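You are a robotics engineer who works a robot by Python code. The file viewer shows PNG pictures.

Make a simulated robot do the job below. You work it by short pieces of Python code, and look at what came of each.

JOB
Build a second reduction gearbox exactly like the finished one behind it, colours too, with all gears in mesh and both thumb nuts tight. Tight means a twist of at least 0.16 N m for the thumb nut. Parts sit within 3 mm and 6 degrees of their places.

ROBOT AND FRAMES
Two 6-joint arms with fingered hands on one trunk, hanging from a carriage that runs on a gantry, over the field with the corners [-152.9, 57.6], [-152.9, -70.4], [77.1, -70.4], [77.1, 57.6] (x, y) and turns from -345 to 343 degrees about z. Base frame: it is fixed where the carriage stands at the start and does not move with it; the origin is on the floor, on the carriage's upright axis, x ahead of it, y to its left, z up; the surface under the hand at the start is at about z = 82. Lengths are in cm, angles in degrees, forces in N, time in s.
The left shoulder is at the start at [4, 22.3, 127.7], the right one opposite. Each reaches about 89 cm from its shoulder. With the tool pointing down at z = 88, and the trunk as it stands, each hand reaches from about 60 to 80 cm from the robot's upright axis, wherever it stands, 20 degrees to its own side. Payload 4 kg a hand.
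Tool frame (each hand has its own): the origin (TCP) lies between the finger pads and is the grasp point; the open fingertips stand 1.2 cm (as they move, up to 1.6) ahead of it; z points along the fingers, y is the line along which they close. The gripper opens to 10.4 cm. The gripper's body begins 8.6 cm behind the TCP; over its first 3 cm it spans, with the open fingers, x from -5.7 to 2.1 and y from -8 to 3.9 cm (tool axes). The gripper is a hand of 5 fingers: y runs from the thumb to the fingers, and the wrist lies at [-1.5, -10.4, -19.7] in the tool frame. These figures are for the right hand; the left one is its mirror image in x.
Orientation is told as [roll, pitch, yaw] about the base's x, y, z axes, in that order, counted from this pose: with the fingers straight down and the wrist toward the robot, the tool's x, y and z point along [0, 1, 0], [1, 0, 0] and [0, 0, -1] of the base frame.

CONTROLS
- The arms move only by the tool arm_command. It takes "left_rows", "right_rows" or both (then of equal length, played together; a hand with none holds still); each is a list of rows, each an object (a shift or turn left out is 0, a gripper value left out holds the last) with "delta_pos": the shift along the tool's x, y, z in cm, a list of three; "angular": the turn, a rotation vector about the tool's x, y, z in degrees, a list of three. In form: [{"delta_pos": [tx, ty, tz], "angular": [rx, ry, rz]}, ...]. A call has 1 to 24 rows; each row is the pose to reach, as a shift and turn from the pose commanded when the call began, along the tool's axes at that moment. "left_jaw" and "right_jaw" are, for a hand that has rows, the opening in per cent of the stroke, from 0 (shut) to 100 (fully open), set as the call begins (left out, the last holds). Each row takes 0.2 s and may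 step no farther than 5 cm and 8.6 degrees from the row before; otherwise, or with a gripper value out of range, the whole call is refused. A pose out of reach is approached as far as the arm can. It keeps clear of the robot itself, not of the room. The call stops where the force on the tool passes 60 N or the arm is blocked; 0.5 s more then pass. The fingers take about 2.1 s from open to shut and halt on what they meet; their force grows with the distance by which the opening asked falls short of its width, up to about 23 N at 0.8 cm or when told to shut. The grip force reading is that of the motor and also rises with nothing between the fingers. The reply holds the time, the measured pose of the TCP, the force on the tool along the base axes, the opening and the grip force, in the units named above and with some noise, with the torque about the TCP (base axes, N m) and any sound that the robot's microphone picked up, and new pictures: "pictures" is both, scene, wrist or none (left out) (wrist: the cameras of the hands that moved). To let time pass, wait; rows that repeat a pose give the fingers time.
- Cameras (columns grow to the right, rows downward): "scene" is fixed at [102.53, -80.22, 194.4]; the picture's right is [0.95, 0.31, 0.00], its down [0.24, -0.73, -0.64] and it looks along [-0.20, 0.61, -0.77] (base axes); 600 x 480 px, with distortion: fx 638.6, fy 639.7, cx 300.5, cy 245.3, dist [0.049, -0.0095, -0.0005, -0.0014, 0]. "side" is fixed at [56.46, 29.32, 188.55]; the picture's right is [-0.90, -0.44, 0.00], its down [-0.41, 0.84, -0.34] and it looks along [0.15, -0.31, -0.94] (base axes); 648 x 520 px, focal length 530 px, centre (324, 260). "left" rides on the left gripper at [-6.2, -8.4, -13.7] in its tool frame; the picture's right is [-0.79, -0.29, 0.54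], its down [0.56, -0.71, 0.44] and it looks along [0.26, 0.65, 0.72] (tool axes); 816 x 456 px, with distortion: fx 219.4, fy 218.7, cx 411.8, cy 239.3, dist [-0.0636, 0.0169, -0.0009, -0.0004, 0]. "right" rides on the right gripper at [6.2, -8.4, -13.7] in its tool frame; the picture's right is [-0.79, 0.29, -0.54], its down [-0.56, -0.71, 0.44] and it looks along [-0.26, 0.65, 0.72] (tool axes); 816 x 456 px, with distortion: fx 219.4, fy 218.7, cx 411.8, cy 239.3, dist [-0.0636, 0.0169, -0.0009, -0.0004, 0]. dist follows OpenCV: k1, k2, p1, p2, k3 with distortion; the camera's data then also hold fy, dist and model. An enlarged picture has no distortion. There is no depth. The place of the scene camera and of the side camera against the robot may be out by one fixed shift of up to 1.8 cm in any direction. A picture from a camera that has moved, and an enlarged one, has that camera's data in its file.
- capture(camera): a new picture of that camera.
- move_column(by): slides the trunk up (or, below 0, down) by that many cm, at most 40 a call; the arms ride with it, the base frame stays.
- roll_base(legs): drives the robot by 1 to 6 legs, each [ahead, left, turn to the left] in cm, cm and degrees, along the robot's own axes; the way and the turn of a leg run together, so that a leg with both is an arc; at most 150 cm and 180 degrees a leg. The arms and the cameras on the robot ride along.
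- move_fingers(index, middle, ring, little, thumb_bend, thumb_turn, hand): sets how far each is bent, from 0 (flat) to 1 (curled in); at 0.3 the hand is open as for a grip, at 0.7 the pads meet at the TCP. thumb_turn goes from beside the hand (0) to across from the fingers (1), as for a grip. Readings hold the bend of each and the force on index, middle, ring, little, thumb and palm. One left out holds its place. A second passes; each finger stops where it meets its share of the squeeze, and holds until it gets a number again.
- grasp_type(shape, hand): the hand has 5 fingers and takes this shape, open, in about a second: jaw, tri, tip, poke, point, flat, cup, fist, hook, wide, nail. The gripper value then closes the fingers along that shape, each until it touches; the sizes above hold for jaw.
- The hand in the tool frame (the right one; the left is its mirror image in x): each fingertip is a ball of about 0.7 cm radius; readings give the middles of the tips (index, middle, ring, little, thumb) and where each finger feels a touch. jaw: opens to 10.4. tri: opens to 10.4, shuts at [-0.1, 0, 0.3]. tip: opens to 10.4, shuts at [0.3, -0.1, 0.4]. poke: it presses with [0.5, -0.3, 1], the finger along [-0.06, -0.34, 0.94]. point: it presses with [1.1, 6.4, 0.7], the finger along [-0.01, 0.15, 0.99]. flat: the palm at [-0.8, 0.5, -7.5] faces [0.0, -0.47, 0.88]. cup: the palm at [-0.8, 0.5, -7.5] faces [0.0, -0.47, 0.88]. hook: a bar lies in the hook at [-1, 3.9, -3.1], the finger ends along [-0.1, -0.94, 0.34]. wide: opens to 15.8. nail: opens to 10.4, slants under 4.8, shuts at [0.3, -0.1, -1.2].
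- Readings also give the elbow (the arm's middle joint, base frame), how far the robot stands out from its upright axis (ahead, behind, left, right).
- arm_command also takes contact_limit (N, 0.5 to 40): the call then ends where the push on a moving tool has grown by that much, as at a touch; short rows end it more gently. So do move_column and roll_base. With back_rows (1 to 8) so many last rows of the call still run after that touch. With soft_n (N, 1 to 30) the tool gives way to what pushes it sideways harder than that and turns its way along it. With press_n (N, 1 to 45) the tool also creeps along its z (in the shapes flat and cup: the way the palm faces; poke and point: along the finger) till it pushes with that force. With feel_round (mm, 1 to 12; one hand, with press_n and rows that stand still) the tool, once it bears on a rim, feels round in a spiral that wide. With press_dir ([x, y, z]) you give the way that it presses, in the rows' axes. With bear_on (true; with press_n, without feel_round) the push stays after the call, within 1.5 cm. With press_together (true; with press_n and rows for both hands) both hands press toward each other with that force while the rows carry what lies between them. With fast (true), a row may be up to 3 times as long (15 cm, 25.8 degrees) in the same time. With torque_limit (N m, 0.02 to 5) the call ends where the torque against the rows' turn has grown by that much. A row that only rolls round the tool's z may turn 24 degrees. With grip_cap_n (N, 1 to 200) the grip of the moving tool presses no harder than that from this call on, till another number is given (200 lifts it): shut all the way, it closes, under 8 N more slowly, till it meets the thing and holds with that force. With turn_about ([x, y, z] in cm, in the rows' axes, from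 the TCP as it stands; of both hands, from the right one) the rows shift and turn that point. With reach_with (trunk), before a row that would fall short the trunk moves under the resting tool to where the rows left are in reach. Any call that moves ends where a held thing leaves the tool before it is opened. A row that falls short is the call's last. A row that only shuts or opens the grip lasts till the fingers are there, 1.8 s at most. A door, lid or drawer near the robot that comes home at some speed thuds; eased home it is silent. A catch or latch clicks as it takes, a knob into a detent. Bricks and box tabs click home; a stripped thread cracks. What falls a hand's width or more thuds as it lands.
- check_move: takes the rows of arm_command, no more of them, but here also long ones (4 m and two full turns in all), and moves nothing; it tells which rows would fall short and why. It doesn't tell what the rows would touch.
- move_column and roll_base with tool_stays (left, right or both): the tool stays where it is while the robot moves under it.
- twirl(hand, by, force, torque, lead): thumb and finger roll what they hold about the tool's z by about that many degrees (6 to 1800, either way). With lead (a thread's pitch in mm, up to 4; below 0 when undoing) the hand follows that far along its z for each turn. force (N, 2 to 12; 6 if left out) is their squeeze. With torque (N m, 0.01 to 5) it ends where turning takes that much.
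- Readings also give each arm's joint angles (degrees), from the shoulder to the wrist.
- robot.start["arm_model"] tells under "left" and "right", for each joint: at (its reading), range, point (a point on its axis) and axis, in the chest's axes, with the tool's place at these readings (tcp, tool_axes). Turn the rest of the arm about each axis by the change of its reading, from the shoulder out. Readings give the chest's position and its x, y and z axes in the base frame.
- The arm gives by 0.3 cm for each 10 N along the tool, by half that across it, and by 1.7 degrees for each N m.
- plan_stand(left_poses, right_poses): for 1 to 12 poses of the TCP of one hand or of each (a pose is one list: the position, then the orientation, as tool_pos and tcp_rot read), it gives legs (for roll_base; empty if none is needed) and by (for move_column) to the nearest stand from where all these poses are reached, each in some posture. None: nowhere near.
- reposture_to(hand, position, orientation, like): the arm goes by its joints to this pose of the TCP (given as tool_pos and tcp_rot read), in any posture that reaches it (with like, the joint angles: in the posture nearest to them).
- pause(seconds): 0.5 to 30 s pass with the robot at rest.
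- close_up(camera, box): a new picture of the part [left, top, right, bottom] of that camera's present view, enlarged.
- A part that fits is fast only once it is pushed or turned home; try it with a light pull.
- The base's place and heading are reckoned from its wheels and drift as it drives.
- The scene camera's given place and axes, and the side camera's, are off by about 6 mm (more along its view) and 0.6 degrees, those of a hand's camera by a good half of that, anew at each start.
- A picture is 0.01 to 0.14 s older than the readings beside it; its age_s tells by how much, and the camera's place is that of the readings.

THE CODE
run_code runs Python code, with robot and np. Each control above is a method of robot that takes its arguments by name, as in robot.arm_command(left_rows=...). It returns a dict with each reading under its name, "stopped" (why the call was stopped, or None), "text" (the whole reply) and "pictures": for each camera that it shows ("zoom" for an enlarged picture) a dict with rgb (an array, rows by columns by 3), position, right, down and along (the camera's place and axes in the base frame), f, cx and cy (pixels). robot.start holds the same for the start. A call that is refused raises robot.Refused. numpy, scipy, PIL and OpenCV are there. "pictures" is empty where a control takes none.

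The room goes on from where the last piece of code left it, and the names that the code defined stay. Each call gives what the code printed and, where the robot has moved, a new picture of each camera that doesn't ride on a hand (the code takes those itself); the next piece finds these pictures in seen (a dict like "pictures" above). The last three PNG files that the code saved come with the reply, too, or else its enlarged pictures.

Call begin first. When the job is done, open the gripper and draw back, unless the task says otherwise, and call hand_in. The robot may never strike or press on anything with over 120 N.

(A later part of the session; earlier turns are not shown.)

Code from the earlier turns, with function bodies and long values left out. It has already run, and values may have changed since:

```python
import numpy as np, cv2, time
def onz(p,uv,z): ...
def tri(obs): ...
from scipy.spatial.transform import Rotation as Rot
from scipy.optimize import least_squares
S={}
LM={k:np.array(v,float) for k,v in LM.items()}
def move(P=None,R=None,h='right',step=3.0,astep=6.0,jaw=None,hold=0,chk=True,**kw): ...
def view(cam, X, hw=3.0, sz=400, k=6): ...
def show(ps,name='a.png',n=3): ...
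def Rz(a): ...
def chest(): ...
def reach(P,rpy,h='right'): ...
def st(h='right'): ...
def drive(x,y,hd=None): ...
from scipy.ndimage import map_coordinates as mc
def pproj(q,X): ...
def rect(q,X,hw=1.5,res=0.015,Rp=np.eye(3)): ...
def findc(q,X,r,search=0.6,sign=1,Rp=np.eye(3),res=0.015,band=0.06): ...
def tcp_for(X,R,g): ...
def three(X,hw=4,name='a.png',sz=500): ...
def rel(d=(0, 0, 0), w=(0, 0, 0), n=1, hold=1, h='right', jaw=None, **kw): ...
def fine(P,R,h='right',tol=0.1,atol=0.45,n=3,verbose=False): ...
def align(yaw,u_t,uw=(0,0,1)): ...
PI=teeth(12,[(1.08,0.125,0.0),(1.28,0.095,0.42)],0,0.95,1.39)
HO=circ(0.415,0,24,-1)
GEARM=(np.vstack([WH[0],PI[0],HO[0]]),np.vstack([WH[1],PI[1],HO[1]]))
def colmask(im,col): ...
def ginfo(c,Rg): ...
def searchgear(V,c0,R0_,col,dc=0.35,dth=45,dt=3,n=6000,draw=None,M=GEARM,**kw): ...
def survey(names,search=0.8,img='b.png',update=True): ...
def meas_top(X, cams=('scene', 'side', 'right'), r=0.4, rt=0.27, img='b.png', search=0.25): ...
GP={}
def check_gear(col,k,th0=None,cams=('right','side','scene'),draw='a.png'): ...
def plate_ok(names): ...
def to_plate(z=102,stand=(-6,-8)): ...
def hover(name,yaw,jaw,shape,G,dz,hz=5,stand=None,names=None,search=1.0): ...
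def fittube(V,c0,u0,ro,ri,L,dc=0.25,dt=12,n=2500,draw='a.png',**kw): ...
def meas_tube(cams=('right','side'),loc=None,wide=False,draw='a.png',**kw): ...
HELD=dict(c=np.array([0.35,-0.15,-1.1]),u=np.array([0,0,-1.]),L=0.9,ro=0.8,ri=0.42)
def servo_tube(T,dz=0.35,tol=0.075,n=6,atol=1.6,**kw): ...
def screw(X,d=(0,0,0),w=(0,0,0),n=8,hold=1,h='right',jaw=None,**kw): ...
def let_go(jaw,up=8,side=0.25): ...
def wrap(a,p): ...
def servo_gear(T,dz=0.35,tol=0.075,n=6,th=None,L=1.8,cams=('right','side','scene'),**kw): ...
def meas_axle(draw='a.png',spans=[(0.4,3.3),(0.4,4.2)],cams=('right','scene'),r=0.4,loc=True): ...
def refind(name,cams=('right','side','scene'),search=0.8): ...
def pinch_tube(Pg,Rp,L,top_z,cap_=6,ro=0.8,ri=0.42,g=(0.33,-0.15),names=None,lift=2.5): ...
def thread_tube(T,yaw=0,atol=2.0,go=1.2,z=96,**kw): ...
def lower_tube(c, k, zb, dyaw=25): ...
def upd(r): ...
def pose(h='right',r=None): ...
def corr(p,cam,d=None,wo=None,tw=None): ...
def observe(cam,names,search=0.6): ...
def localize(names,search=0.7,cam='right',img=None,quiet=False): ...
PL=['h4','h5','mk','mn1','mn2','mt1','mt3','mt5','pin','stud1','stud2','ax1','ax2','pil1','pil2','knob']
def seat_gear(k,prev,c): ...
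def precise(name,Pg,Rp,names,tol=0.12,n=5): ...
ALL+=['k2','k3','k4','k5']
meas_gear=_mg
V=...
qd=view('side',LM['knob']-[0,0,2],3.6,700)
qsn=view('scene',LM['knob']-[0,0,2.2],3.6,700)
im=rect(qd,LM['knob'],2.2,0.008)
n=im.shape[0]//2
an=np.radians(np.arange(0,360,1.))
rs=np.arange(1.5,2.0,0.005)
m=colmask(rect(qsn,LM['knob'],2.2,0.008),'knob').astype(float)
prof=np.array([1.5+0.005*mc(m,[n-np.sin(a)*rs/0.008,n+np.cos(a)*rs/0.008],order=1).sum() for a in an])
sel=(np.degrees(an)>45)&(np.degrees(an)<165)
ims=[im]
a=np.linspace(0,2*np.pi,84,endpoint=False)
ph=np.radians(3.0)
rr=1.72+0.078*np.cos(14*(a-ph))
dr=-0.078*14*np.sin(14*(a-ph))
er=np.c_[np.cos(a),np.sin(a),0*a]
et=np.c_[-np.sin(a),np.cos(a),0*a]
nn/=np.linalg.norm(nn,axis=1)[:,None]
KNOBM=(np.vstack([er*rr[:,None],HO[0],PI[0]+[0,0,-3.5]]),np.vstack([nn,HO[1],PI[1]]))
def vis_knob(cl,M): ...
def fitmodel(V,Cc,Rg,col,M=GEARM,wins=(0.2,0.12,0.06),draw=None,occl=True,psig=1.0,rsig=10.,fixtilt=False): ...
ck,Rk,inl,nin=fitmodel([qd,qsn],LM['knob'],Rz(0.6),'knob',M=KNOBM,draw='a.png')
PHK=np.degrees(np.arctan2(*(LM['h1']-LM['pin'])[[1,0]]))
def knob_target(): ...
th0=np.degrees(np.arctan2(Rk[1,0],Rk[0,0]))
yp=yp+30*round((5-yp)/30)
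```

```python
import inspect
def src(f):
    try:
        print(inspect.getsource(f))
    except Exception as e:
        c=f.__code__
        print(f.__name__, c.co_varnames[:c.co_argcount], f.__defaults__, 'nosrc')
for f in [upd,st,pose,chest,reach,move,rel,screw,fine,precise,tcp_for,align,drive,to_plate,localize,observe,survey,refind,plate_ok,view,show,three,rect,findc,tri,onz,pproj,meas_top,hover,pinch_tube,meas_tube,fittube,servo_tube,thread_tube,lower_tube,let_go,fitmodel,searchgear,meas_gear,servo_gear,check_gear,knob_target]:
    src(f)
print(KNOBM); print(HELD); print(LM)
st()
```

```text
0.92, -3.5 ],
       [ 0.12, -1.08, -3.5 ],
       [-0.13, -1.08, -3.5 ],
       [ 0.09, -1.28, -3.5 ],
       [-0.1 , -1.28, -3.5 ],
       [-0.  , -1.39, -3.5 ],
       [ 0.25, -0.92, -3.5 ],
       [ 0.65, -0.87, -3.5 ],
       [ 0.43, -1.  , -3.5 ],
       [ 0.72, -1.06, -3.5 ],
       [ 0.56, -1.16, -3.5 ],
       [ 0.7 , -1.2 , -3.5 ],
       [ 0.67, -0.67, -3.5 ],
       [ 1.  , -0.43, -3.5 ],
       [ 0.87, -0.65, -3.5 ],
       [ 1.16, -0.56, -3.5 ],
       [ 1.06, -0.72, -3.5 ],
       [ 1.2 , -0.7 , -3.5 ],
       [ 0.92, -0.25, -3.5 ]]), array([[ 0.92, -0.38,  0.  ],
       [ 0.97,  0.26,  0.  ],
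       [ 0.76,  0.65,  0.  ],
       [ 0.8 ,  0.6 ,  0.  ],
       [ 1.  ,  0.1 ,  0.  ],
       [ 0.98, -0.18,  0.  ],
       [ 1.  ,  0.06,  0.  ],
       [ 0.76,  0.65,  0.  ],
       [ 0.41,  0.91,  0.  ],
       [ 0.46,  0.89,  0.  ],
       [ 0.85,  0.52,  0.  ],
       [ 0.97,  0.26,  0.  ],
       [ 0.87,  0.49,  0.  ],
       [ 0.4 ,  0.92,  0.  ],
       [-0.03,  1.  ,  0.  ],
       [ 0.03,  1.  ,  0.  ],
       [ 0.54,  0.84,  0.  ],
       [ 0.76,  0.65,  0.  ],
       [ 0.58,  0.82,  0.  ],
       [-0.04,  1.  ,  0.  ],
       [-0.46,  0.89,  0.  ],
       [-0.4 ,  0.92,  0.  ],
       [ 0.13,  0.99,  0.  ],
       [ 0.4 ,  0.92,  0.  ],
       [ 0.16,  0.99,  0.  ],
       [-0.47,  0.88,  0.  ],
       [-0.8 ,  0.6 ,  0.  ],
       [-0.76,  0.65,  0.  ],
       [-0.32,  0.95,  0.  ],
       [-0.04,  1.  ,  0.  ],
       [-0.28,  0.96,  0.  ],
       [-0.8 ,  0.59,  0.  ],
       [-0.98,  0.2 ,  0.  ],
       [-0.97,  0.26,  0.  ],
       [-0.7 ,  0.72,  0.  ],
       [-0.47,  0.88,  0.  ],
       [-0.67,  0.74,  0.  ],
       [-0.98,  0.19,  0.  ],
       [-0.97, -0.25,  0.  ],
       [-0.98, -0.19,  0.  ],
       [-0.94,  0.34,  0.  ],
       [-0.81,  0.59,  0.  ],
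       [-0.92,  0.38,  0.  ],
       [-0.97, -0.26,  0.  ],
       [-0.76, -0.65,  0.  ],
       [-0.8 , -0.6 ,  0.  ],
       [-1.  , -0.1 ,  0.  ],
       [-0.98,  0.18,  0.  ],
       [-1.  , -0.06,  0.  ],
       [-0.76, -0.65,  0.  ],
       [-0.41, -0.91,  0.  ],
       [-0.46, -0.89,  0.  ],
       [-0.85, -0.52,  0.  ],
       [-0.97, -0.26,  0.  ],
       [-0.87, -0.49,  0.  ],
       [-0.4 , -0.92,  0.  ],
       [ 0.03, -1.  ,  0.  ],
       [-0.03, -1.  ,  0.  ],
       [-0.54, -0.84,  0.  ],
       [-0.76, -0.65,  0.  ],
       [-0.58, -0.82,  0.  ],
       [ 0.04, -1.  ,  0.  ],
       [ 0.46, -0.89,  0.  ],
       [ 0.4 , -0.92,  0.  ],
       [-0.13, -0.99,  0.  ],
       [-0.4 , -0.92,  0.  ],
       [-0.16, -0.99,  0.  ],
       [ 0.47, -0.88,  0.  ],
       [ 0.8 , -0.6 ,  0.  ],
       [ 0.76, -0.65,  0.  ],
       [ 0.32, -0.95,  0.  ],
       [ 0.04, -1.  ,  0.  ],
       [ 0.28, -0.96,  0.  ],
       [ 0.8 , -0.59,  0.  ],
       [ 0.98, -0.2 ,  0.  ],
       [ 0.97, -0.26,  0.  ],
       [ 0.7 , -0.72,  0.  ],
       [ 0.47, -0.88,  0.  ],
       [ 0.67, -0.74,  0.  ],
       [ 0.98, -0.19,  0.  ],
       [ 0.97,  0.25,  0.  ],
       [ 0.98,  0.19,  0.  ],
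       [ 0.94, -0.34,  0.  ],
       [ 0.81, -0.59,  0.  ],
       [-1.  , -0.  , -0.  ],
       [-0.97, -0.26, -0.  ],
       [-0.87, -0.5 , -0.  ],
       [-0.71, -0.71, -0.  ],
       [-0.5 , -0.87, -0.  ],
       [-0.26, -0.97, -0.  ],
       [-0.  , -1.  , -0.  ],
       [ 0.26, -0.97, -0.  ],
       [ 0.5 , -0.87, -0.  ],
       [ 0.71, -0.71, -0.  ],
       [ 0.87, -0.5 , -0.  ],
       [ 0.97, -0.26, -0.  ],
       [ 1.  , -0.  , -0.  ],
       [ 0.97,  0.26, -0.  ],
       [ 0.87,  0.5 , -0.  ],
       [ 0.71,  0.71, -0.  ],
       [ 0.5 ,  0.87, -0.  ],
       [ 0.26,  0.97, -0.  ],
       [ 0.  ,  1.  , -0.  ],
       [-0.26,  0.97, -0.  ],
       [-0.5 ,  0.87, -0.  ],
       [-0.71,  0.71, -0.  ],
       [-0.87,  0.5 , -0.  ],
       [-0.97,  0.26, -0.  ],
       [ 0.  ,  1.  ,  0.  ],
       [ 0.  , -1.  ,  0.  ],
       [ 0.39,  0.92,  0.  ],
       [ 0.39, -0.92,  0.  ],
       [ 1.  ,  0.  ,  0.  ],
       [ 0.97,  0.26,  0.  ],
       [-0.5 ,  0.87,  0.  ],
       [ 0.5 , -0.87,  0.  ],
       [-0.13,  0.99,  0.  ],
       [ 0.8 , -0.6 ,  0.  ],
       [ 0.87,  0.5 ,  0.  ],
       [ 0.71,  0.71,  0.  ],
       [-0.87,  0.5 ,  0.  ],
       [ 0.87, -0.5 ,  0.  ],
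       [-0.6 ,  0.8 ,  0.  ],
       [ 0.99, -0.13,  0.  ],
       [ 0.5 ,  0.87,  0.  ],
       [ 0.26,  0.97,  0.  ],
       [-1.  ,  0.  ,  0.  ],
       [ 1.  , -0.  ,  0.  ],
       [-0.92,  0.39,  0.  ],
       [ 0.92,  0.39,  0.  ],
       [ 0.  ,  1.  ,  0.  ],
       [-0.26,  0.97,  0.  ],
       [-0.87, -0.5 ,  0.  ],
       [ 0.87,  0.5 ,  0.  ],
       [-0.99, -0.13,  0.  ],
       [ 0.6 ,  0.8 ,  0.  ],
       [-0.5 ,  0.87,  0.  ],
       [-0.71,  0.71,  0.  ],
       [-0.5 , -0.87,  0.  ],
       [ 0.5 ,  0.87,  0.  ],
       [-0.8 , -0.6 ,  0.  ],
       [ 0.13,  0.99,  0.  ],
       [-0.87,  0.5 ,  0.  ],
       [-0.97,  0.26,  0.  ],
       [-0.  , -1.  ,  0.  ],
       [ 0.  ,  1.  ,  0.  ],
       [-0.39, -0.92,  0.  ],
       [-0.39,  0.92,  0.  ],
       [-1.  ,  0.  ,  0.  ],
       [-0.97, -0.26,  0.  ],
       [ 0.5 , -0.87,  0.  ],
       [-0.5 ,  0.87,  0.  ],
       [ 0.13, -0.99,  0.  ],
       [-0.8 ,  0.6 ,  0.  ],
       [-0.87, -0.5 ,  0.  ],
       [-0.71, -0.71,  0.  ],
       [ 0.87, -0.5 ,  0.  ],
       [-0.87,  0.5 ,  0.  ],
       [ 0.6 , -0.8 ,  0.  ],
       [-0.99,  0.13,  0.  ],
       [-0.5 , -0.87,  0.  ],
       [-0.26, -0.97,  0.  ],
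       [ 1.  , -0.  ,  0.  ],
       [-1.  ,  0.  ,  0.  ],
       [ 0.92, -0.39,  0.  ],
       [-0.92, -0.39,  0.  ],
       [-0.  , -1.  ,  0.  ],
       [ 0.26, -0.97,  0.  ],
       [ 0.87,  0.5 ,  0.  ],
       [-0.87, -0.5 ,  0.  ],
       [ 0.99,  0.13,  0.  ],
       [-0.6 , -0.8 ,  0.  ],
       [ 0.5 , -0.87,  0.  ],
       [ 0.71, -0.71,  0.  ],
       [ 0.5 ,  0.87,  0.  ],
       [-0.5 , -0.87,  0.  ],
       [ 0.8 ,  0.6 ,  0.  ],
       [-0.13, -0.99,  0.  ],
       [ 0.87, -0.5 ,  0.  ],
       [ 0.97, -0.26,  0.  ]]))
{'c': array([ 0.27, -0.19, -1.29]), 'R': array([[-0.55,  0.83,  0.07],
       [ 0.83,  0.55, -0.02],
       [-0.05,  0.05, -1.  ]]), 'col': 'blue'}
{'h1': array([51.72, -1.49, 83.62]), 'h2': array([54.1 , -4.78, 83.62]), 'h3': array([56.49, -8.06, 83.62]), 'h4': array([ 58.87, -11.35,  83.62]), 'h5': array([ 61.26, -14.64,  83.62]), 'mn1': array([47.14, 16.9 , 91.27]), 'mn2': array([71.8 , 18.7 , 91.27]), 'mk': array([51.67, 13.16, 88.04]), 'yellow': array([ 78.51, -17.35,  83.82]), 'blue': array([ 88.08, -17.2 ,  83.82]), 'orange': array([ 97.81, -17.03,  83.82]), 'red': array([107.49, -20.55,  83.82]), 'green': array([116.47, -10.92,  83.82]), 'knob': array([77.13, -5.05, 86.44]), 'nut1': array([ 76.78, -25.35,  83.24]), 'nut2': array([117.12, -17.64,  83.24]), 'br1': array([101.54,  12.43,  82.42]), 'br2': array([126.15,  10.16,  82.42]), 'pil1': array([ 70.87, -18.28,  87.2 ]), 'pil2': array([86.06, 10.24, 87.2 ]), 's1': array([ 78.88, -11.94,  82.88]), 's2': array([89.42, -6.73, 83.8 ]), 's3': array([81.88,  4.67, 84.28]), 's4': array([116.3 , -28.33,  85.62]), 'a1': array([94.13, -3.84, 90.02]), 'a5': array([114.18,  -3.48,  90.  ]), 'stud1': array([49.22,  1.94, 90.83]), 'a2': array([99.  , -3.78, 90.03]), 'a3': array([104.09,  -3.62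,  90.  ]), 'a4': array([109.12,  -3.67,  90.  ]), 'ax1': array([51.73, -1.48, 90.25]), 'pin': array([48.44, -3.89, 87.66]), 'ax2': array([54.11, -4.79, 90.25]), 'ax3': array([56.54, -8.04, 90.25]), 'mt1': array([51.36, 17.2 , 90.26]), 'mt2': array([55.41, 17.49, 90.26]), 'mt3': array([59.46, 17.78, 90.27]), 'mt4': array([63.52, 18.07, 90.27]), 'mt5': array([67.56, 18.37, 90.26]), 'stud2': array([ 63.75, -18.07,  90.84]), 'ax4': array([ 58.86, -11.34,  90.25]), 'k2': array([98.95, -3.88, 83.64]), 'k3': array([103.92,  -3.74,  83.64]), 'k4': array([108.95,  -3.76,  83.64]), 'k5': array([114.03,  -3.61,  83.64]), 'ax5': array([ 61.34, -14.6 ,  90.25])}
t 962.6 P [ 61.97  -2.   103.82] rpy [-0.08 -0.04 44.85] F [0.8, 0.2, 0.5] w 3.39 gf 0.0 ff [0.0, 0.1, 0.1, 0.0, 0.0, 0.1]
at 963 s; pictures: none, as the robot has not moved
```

```python
import io,contextlib
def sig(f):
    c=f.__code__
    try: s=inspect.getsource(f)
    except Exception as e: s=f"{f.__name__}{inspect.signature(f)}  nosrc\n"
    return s
out=''.join(sig(f) for f in [upd,st,pose,chest,reach,move,rel,screw,fine,precise,tcp_for,align,drive,to_plate,localize,observe,survey,refind,plate_ok,view,show,three,rect,findc,tri,onz,pproj,meas_top,hover,pinch_tube,meas_tube,fittube,servo_tube,thread_tube,lower_tube,let_go,fitmodel,searchgear,meas_gear,servo_gear,check_gear,knob_target])
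print(len(out)); print(out[:9000])
```

```text
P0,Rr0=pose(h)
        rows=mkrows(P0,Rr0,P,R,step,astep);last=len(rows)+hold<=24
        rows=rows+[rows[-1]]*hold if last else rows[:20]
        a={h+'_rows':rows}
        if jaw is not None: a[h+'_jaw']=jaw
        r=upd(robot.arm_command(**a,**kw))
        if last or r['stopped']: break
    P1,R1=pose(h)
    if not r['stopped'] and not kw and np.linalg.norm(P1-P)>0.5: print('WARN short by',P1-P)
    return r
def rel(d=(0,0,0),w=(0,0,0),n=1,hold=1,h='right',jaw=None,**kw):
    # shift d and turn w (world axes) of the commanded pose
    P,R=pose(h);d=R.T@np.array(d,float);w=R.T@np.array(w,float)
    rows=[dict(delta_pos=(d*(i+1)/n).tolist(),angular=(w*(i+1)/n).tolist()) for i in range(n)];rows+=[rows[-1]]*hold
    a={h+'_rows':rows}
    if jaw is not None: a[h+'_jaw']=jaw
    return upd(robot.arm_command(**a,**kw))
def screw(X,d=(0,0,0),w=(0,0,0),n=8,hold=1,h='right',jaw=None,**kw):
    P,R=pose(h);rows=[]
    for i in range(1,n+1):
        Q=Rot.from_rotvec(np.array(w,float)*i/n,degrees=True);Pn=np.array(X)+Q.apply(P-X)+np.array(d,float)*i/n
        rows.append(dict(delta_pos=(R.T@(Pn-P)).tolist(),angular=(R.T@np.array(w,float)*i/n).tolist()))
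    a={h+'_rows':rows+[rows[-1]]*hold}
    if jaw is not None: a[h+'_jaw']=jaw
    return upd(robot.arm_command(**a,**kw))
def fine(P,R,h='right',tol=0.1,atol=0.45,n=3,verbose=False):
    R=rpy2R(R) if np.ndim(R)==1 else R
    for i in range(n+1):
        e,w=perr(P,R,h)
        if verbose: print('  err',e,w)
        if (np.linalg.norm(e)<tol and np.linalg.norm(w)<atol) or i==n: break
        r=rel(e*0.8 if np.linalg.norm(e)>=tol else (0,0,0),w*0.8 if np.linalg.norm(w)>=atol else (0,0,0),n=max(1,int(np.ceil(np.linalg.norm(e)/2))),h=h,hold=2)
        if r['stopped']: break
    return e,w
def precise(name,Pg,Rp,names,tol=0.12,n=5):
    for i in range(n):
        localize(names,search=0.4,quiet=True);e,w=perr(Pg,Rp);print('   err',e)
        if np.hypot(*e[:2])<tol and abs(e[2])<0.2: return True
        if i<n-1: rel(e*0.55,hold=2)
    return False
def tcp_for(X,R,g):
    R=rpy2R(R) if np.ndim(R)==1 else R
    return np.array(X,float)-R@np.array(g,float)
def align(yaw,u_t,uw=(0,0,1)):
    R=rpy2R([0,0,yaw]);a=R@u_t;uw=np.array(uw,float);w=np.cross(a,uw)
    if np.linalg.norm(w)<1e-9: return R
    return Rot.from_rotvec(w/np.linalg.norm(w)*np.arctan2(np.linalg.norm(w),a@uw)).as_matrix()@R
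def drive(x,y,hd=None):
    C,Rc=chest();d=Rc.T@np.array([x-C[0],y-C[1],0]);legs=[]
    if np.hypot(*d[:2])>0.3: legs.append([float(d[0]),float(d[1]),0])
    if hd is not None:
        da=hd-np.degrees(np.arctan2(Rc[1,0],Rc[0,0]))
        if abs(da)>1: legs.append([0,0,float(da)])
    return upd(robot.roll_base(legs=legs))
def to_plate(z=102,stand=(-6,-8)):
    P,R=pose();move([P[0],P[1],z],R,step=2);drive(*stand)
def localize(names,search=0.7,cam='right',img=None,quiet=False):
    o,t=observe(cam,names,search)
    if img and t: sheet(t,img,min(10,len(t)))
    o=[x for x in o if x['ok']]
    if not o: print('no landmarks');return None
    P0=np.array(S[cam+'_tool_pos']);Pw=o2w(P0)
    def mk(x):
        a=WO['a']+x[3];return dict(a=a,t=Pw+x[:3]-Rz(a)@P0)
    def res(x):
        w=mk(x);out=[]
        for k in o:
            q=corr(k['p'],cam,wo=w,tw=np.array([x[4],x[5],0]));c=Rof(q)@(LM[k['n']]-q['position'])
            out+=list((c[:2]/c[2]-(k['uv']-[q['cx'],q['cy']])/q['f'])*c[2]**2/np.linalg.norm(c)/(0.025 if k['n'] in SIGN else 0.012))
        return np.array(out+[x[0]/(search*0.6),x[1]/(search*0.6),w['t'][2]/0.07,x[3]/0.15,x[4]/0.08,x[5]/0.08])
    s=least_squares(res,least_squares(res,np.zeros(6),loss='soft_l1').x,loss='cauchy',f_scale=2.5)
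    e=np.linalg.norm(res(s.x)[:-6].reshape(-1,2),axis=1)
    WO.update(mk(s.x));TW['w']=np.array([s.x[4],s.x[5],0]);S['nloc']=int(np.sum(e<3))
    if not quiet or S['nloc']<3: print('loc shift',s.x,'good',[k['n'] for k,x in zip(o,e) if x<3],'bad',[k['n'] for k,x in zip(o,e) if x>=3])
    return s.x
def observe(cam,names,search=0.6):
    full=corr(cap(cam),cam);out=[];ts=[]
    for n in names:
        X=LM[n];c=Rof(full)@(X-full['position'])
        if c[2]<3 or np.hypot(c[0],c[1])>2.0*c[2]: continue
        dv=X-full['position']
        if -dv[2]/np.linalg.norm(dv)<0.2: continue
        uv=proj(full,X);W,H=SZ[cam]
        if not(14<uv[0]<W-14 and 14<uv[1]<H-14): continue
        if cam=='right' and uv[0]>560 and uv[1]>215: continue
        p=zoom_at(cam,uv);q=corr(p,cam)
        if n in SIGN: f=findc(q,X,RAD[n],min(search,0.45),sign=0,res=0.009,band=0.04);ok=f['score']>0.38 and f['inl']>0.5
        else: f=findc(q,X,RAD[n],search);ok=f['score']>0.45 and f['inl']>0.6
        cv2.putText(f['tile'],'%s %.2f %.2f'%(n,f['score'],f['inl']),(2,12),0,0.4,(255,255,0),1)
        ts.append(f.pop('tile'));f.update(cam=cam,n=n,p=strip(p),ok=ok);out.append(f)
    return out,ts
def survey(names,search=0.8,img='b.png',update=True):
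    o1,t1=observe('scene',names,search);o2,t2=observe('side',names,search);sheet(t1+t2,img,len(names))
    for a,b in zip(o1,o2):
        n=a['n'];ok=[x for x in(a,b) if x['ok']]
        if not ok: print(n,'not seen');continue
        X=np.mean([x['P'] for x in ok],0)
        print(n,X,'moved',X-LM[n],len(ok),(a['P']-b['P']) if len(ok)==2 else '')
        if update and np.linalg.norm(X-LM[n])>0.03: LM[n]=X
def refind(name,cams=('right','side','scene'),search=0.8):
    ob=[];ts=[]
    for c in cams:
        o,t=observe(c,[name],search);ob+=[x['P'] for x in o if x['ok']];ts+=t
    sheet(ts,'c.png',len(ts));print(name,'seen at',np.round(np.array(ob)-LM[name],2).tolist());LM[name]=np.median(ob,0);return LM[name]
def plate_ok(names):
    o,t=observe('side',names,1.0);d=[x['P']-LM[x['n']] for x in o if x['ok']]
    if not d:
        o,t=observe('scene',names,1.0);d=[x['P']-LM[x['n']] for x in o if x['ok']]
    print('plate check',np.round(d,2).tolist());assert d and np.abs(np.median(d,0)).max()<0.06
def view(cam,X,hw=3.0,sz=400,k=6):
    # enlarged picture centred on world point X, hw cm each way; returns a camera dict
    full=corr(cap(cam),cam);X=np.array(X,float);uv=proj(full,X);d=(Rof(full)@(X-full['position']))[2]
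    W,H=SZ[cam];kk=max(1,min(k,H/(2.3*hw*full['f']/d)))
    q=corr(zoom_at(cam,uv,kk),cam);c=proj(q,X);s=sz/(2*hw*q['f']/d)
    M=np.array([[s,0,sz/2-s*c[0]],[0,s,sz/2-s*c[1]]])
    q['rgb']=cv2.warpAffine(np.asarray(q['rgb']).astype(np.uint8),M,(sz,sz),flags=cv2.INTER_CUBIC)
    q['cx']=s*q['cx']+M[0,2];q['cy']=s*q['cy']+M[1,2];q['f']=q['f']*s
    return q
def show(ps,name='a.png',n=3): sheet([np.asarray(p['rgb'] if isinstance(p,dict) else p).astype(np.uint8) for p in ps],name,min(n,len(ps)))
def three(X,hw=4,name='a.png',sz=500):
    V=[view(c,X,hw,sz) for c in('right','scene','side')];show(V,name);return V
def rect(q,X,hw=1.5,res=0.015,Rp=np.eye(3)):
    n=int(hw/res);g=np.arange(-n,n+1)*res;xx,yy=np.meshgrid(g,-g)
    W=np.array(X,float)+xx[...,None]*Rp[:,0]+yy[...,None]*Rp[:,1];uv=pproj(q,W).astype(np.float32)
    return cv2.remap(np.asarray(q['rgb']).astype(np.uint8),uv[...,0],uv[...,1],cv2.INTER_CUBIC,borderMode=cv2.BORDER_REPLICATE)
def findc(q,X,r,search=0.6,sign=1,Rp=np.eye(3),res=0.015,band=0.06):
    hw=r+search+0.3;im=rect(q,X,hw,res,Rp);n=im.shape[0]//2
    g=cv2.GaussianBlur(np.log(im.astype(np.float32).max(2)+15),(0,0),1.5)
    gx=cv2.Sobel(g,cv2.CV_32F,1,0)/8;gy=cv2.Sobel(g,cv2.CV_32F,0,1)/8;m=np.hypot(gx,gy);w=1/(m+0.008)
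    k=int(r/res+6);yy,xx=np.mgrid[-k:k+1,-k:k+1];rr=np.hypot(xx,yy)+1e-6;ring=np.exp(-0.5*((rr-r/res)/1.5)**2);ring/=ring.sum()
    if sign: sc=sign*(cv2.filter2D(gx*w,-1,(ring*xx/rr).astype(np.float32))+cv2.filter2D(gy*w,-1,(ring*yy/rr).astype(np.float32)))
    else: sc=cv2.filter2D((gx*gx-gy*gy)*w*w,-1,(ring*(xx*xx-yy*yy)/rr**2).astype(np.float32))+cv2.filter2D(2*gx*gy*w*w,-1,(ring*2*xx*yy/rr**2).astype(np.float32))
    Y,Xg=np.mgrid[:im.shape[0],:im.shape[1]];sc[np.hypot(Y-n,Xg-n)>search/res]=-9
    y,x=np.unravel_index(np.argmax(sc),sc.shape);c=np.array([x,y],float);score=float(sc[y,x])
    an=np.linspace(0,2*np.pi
at 963 s; pictures: none, as the robot has not moved
```

```python
survey(['knob','nut1','nut2','br1','br2','pil1','pil2','stud1','stud2'],update=False)
show([view('scene',[85,-2,84],45,900,k=1.2),view('side',[75,0,84],40,900,k=1.2)],'a.png',2)
print(yp,knob_target(),PL,ALL)
```

```text
knob [77.13 -5.05 86.44] moved [ 0. -0.  0.] 2 [-0.01  0.    0.  ]
nut1 [ 76.78 -25.35  83.24] moved [-0. -0.  0.] 2 [-0. -0.  0.]
nut2 [117.12 -17.64  83.24] moved [-0. -0.  0.] 2 [ 0. -0.  0.]
br1 [101.54  12.42  82.42] moved [ 0.   -0.01  0.  ] 2 [-0.   -0.01  0.  ]
br2 [126.15  10.16  82.42] moved [-0. -0.  0.] 2 [-0.    0.01  0.  ]
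pil1 [ 70.87 -18.28  87.2 ] moved [-0. -0.  0.] 2 [ 0.   -0.01  0.  ]
pil2 [86.05 10.23 87.2 ] moved [-0.01 -0.02  0.  ] 2 [ 0.01 -0.03  0.  ]
stud1 [49.22  1.94 90.83] moved [-0.  0.  0.] 2 [-0.01  0.    0.  ]
stud2 [ 63.74 -18.06  90.84] moved [-0.01  0.01  0.  ] 1 
19.585563149731655 47.88587601592142 ['mk', 'mn1', 'mn2', 'mt1', 'mt3', 'mt5', 'pin', 'stud1', 'stud2', 'ax1', 'ax2', 'pil1', 'pil2'] ['knob', 'nut1', 'nut2', 'br1', 'br2', 'pil1', 'pil2', 'mn2', 'mt5', 'k2', 'k3', 'k4', 'k5']
at 963 s; pictures: b.png, a.png
```

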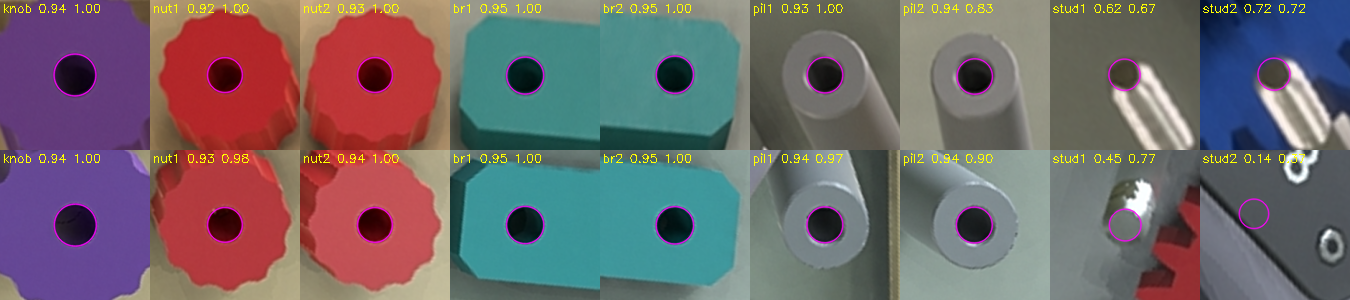

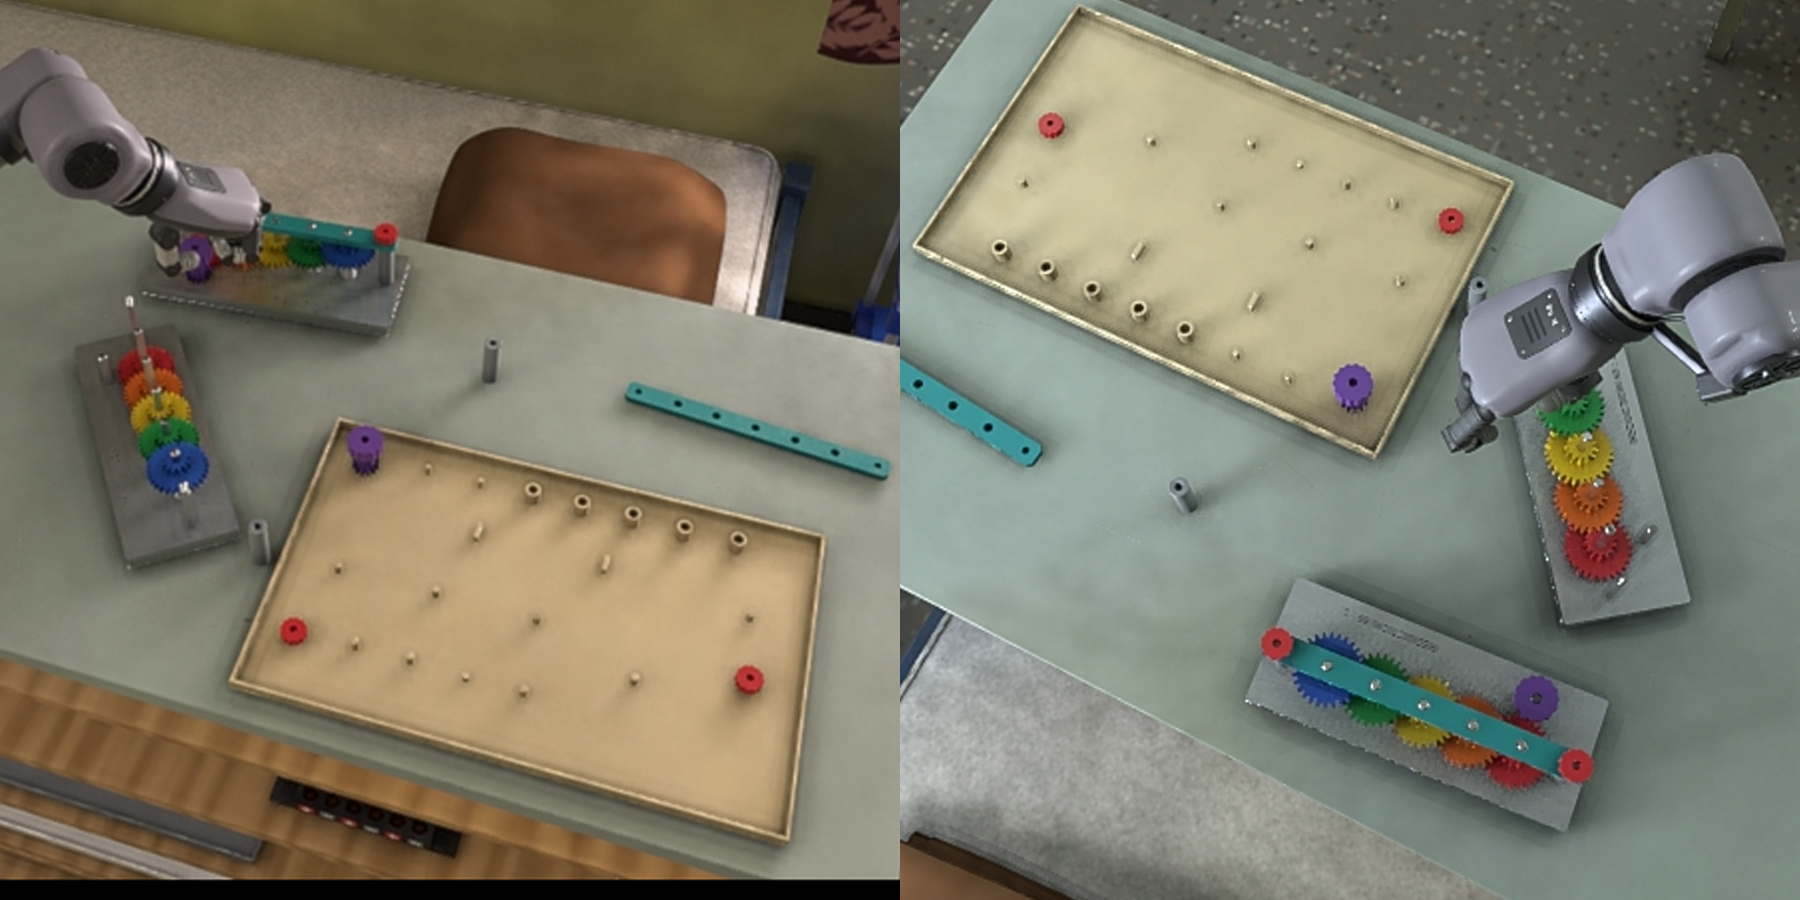

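```python
G_K=np.array([-0.1,0.05,0.6])
Pg,Rp=hover('knob',yp,50,'tri',G_K,-0.45,hz=4)
st();print(Pg,S['right_fingertips'])
three(LM['knob']+[0,0,1],6)
```

```text
loc shift [-0.04  0.16 -0.03  0.09 -0.01 -0.01] good ['nut1', 'br1', 'br2', 'pil2', 'mn2', 'mt5'] bad []
knob seen at [[0.01, 0.01, 0.0], [0.01, -0.0, 0.0], [0.0, 0.0, 0.0]]
loc shift [ 0.12 -0.02  0.01 -0.09 -0.03  0.  ] good ['br1', 'br2', 'pil2', 'mn2'] bad []
t 971.8 P [77.05 -4.85 90.58] rpy [-0.3   0.   19.55] F [-0.4, 0.5, 0.3] w 5.25 gf 0.1 ff [0.0, 0.1, 0.0, 0.0, 0.1, 0.0]
[77.06 -4.97 86.59] [[0.91, 3.34, 0.43], [-0.96, 3.4, 0.41], [-2.49, -0.66, -5.48], [-4.22, -1.0, -6.15], [0.0, -3.45, 0.38]]
at 972 s; pictures: scene, side, c.png, a.png
```

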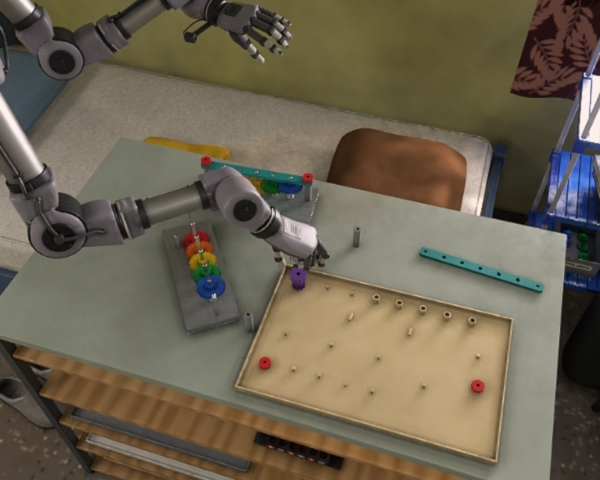

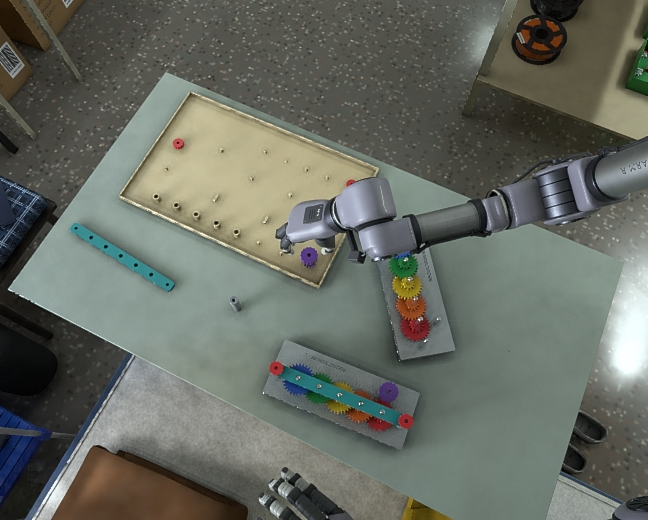

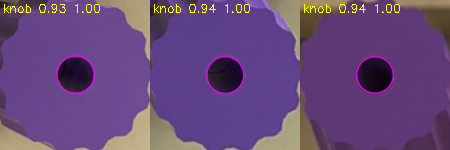

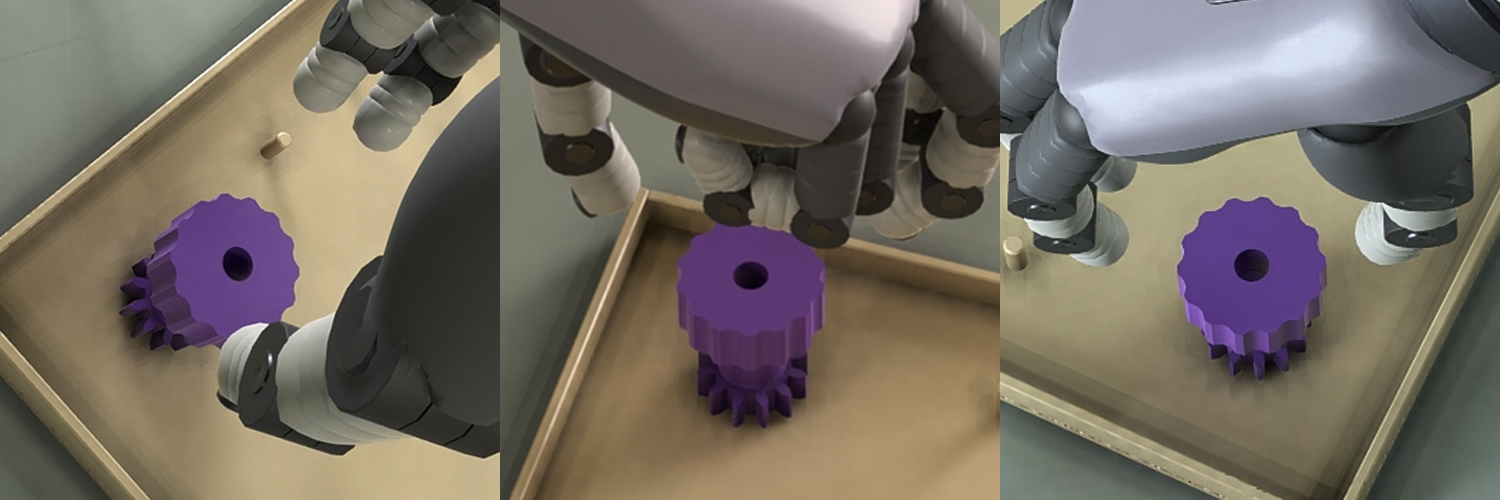

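```python
names=[n for n in ALL if n!='knob']
Pg=Pg.copy();Pg[2]=86.42
r=move(Pg+[0,0,1.2],Rp,step=0.6,hold=2,contact_limit=3);assert not r['stopped']
localize(names,search=0.4);fine(Pg+[0,0,1.2],Rp,tol=0.15)
r=move(Pg,Rp,step=0.4,hold=2,contact_limit=3);assert not r['stopped']
precise('',Pg,Rp,names);st()
V=[view(c,LM['knob']-[0,0,0.7],4.5,450) for c in('right','scene','side','left')]
r=rel(jaw=0,hold=10,grip_cap_n=8);st();print(S['right_fingertips'],S.get('right_touch'))
V+=[view(c,LM['knob']-[0,0,0.7],4.5,450) for c in('right','scene','side','left')]
show(V,'b.png',4)
P,R=pose();HELD.clear();HELD.update(c=R.T@(LM['knob']-P),R=R.T@Rz(0.47),col='knob')
c,Rg=meas_gear(loc=names,M=KNOBM,hw=5)
```

```text
loc shift [-0.02  0.05 -0.    0.05 -0.02  0.06] good ['br1', 'br2', 'pil2', 'k5'] bad []
   err [0.3  0.01 0.23]
   err [ 0.04 -0.06 -0.03]
t 977.8 P [77.02 -4.91 86.45] rpy [ 0.25 -0.2  19.55] F [0.3, 0.5, 0.1] w 5.25 gf 0.1 ff [0.0, 0.0, 0.0, 0.1, 0.0, 0.0]
t 981.1 P [77.02 -4.91 86.44] rpy [ 0.3  -0.1  19.55] F [0.3, -0.2, 0.5] w 2.73 gf 7.7 ff [4.4, 3.1, 0.0, 0.0, 7.3, 0.0]
[[0.73, 2.1, 0.39], [-1.01, 1.93, 0.35], [-2.65, -0.48, -6.56], [-4.29, -0.72, -7.01], [0.04, -2.34, 0.33]] [[0.46, 1.46, 0.47], [-0.74, 1.54, 0.37], None, None, [0.08, -1.79, 0.26]]
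c [77.04 -5.1  86.45] tilt [-0.44  0.54] th 0.53 inl 0.97 sc 166 tool [-0.17 -0.03  0.01] [ 0.89 -0.07]
at 981 s; pictures: scene, side, b.png, a.png
```

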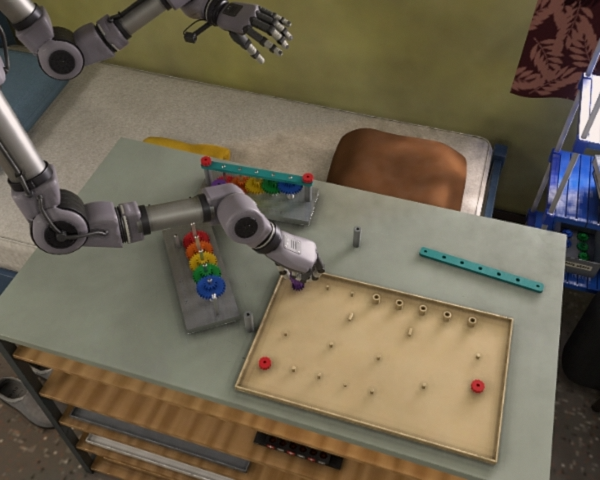

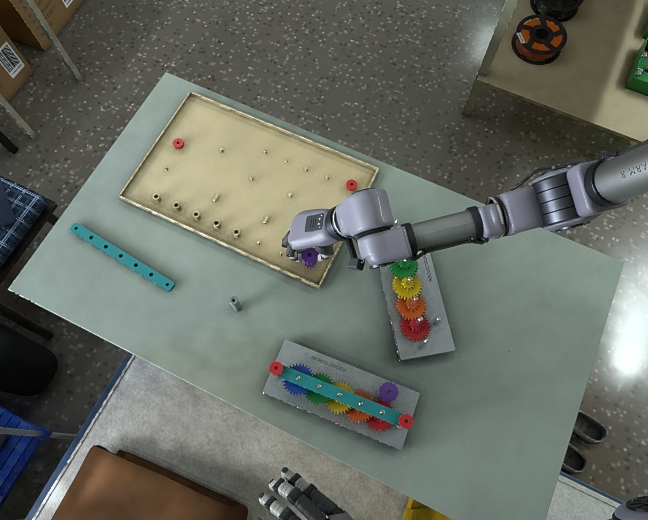

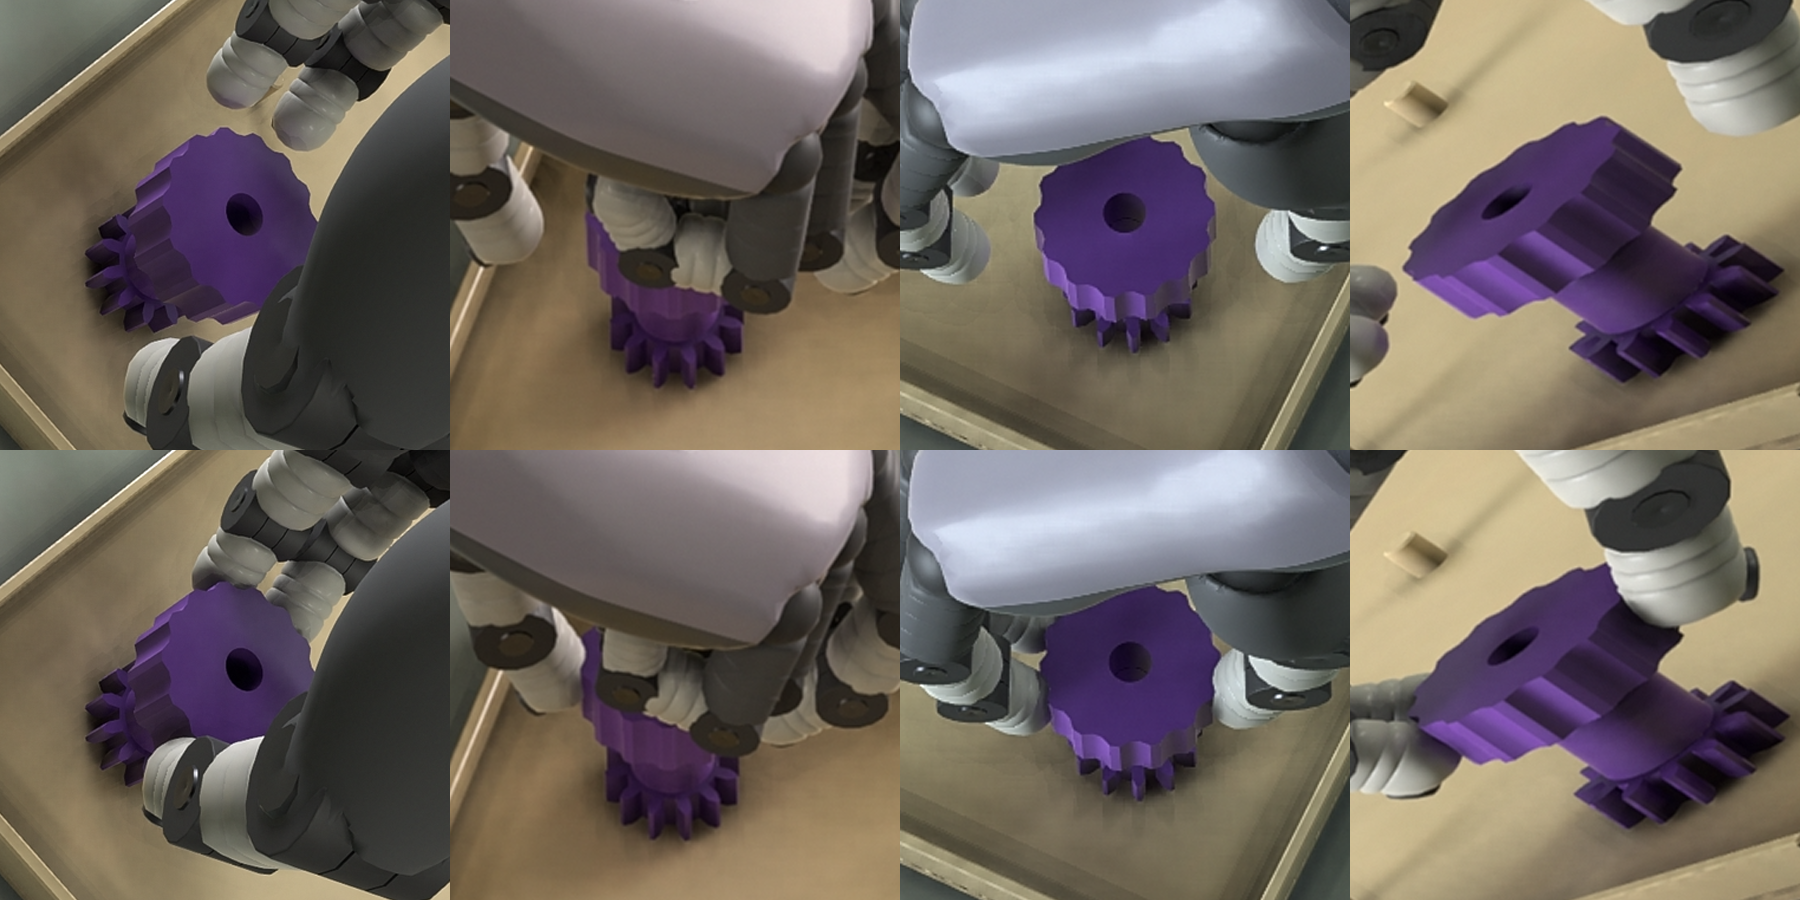

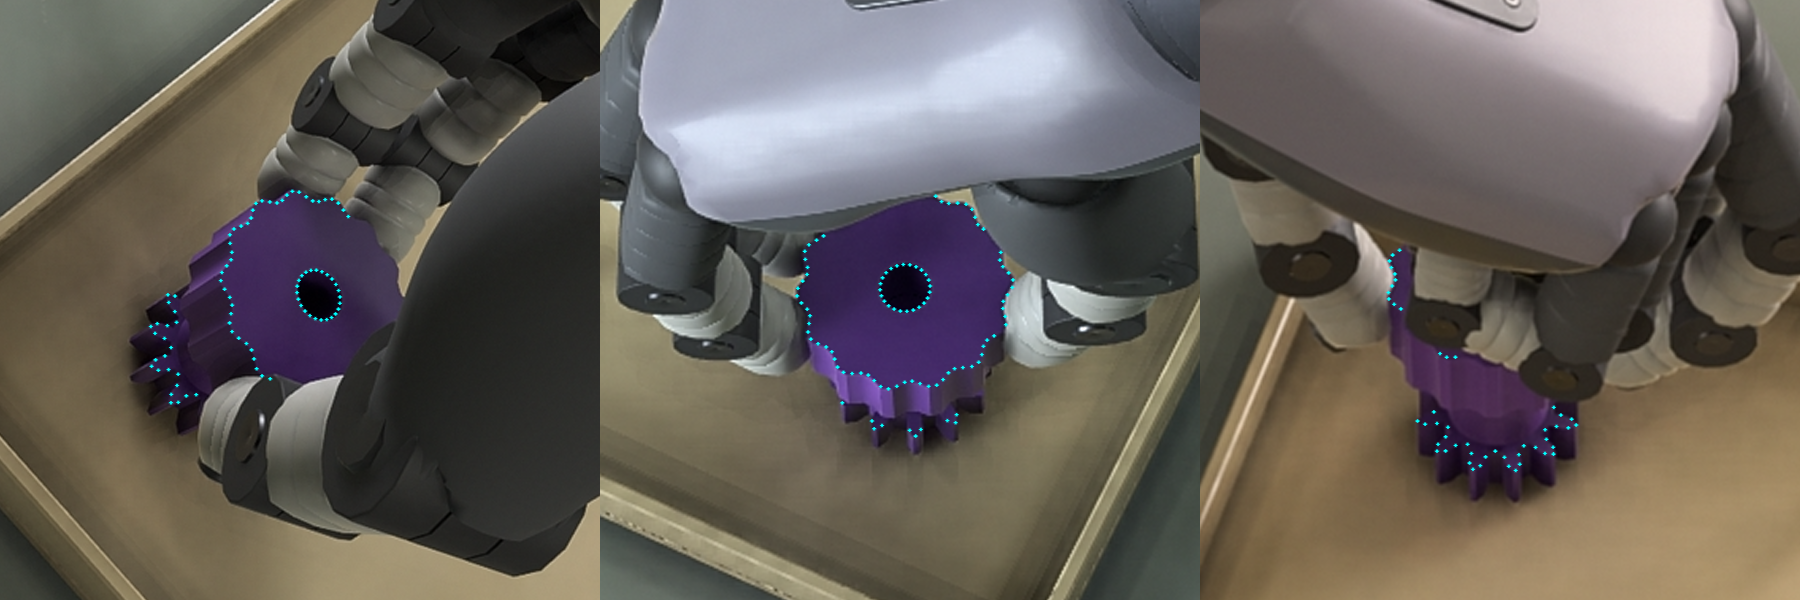

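```python
r=rel((0,0,2.0),n=8,hold=1,contact_limit=4);st();print(r['stopped'])
if not r['stopped']:
    r=rel((0,0,3.5),n=8,hold=2,contact_limit=4);st();print(r['stopped'])
c,Rg=meas_gear(loc=names,M=KNOBM,hw=5,wide=True,dth=6,dt=5,dc=0.3,n=2500)
show([view(k,c-[0,0,4],6,450) for k in('right','scene','side','left')],'b.png',4)
```

```text
t 983.2 P [76.94 -4.87 88.39] rpy [ 0.3  -0.1  19.77] F [0.6, 0.1, 0.3] w 2.72 gf 8.2 ff [4.6, 3.4, 0.0, 0.0, 7.6, 0.0]
None
t 985.4 P [76.88 -5.02 91.92] rpy [ 0.3   0.   19.77] F [-1.1, 1.1, 1.0] w 2.71 gf 8.2 ff [4.7, 3.2, 0.0, 0.0, 7.5, 0.0]
None
c [77.04 -5.12 91.88] tilt [-0.54  1.42] th 1.21 inl 0.99 sc 166 tool [-0.17  0.01 -0.05] [ 1.75 -0.09]
at 985 s; pictures: scene, side, a.png, b.png
```

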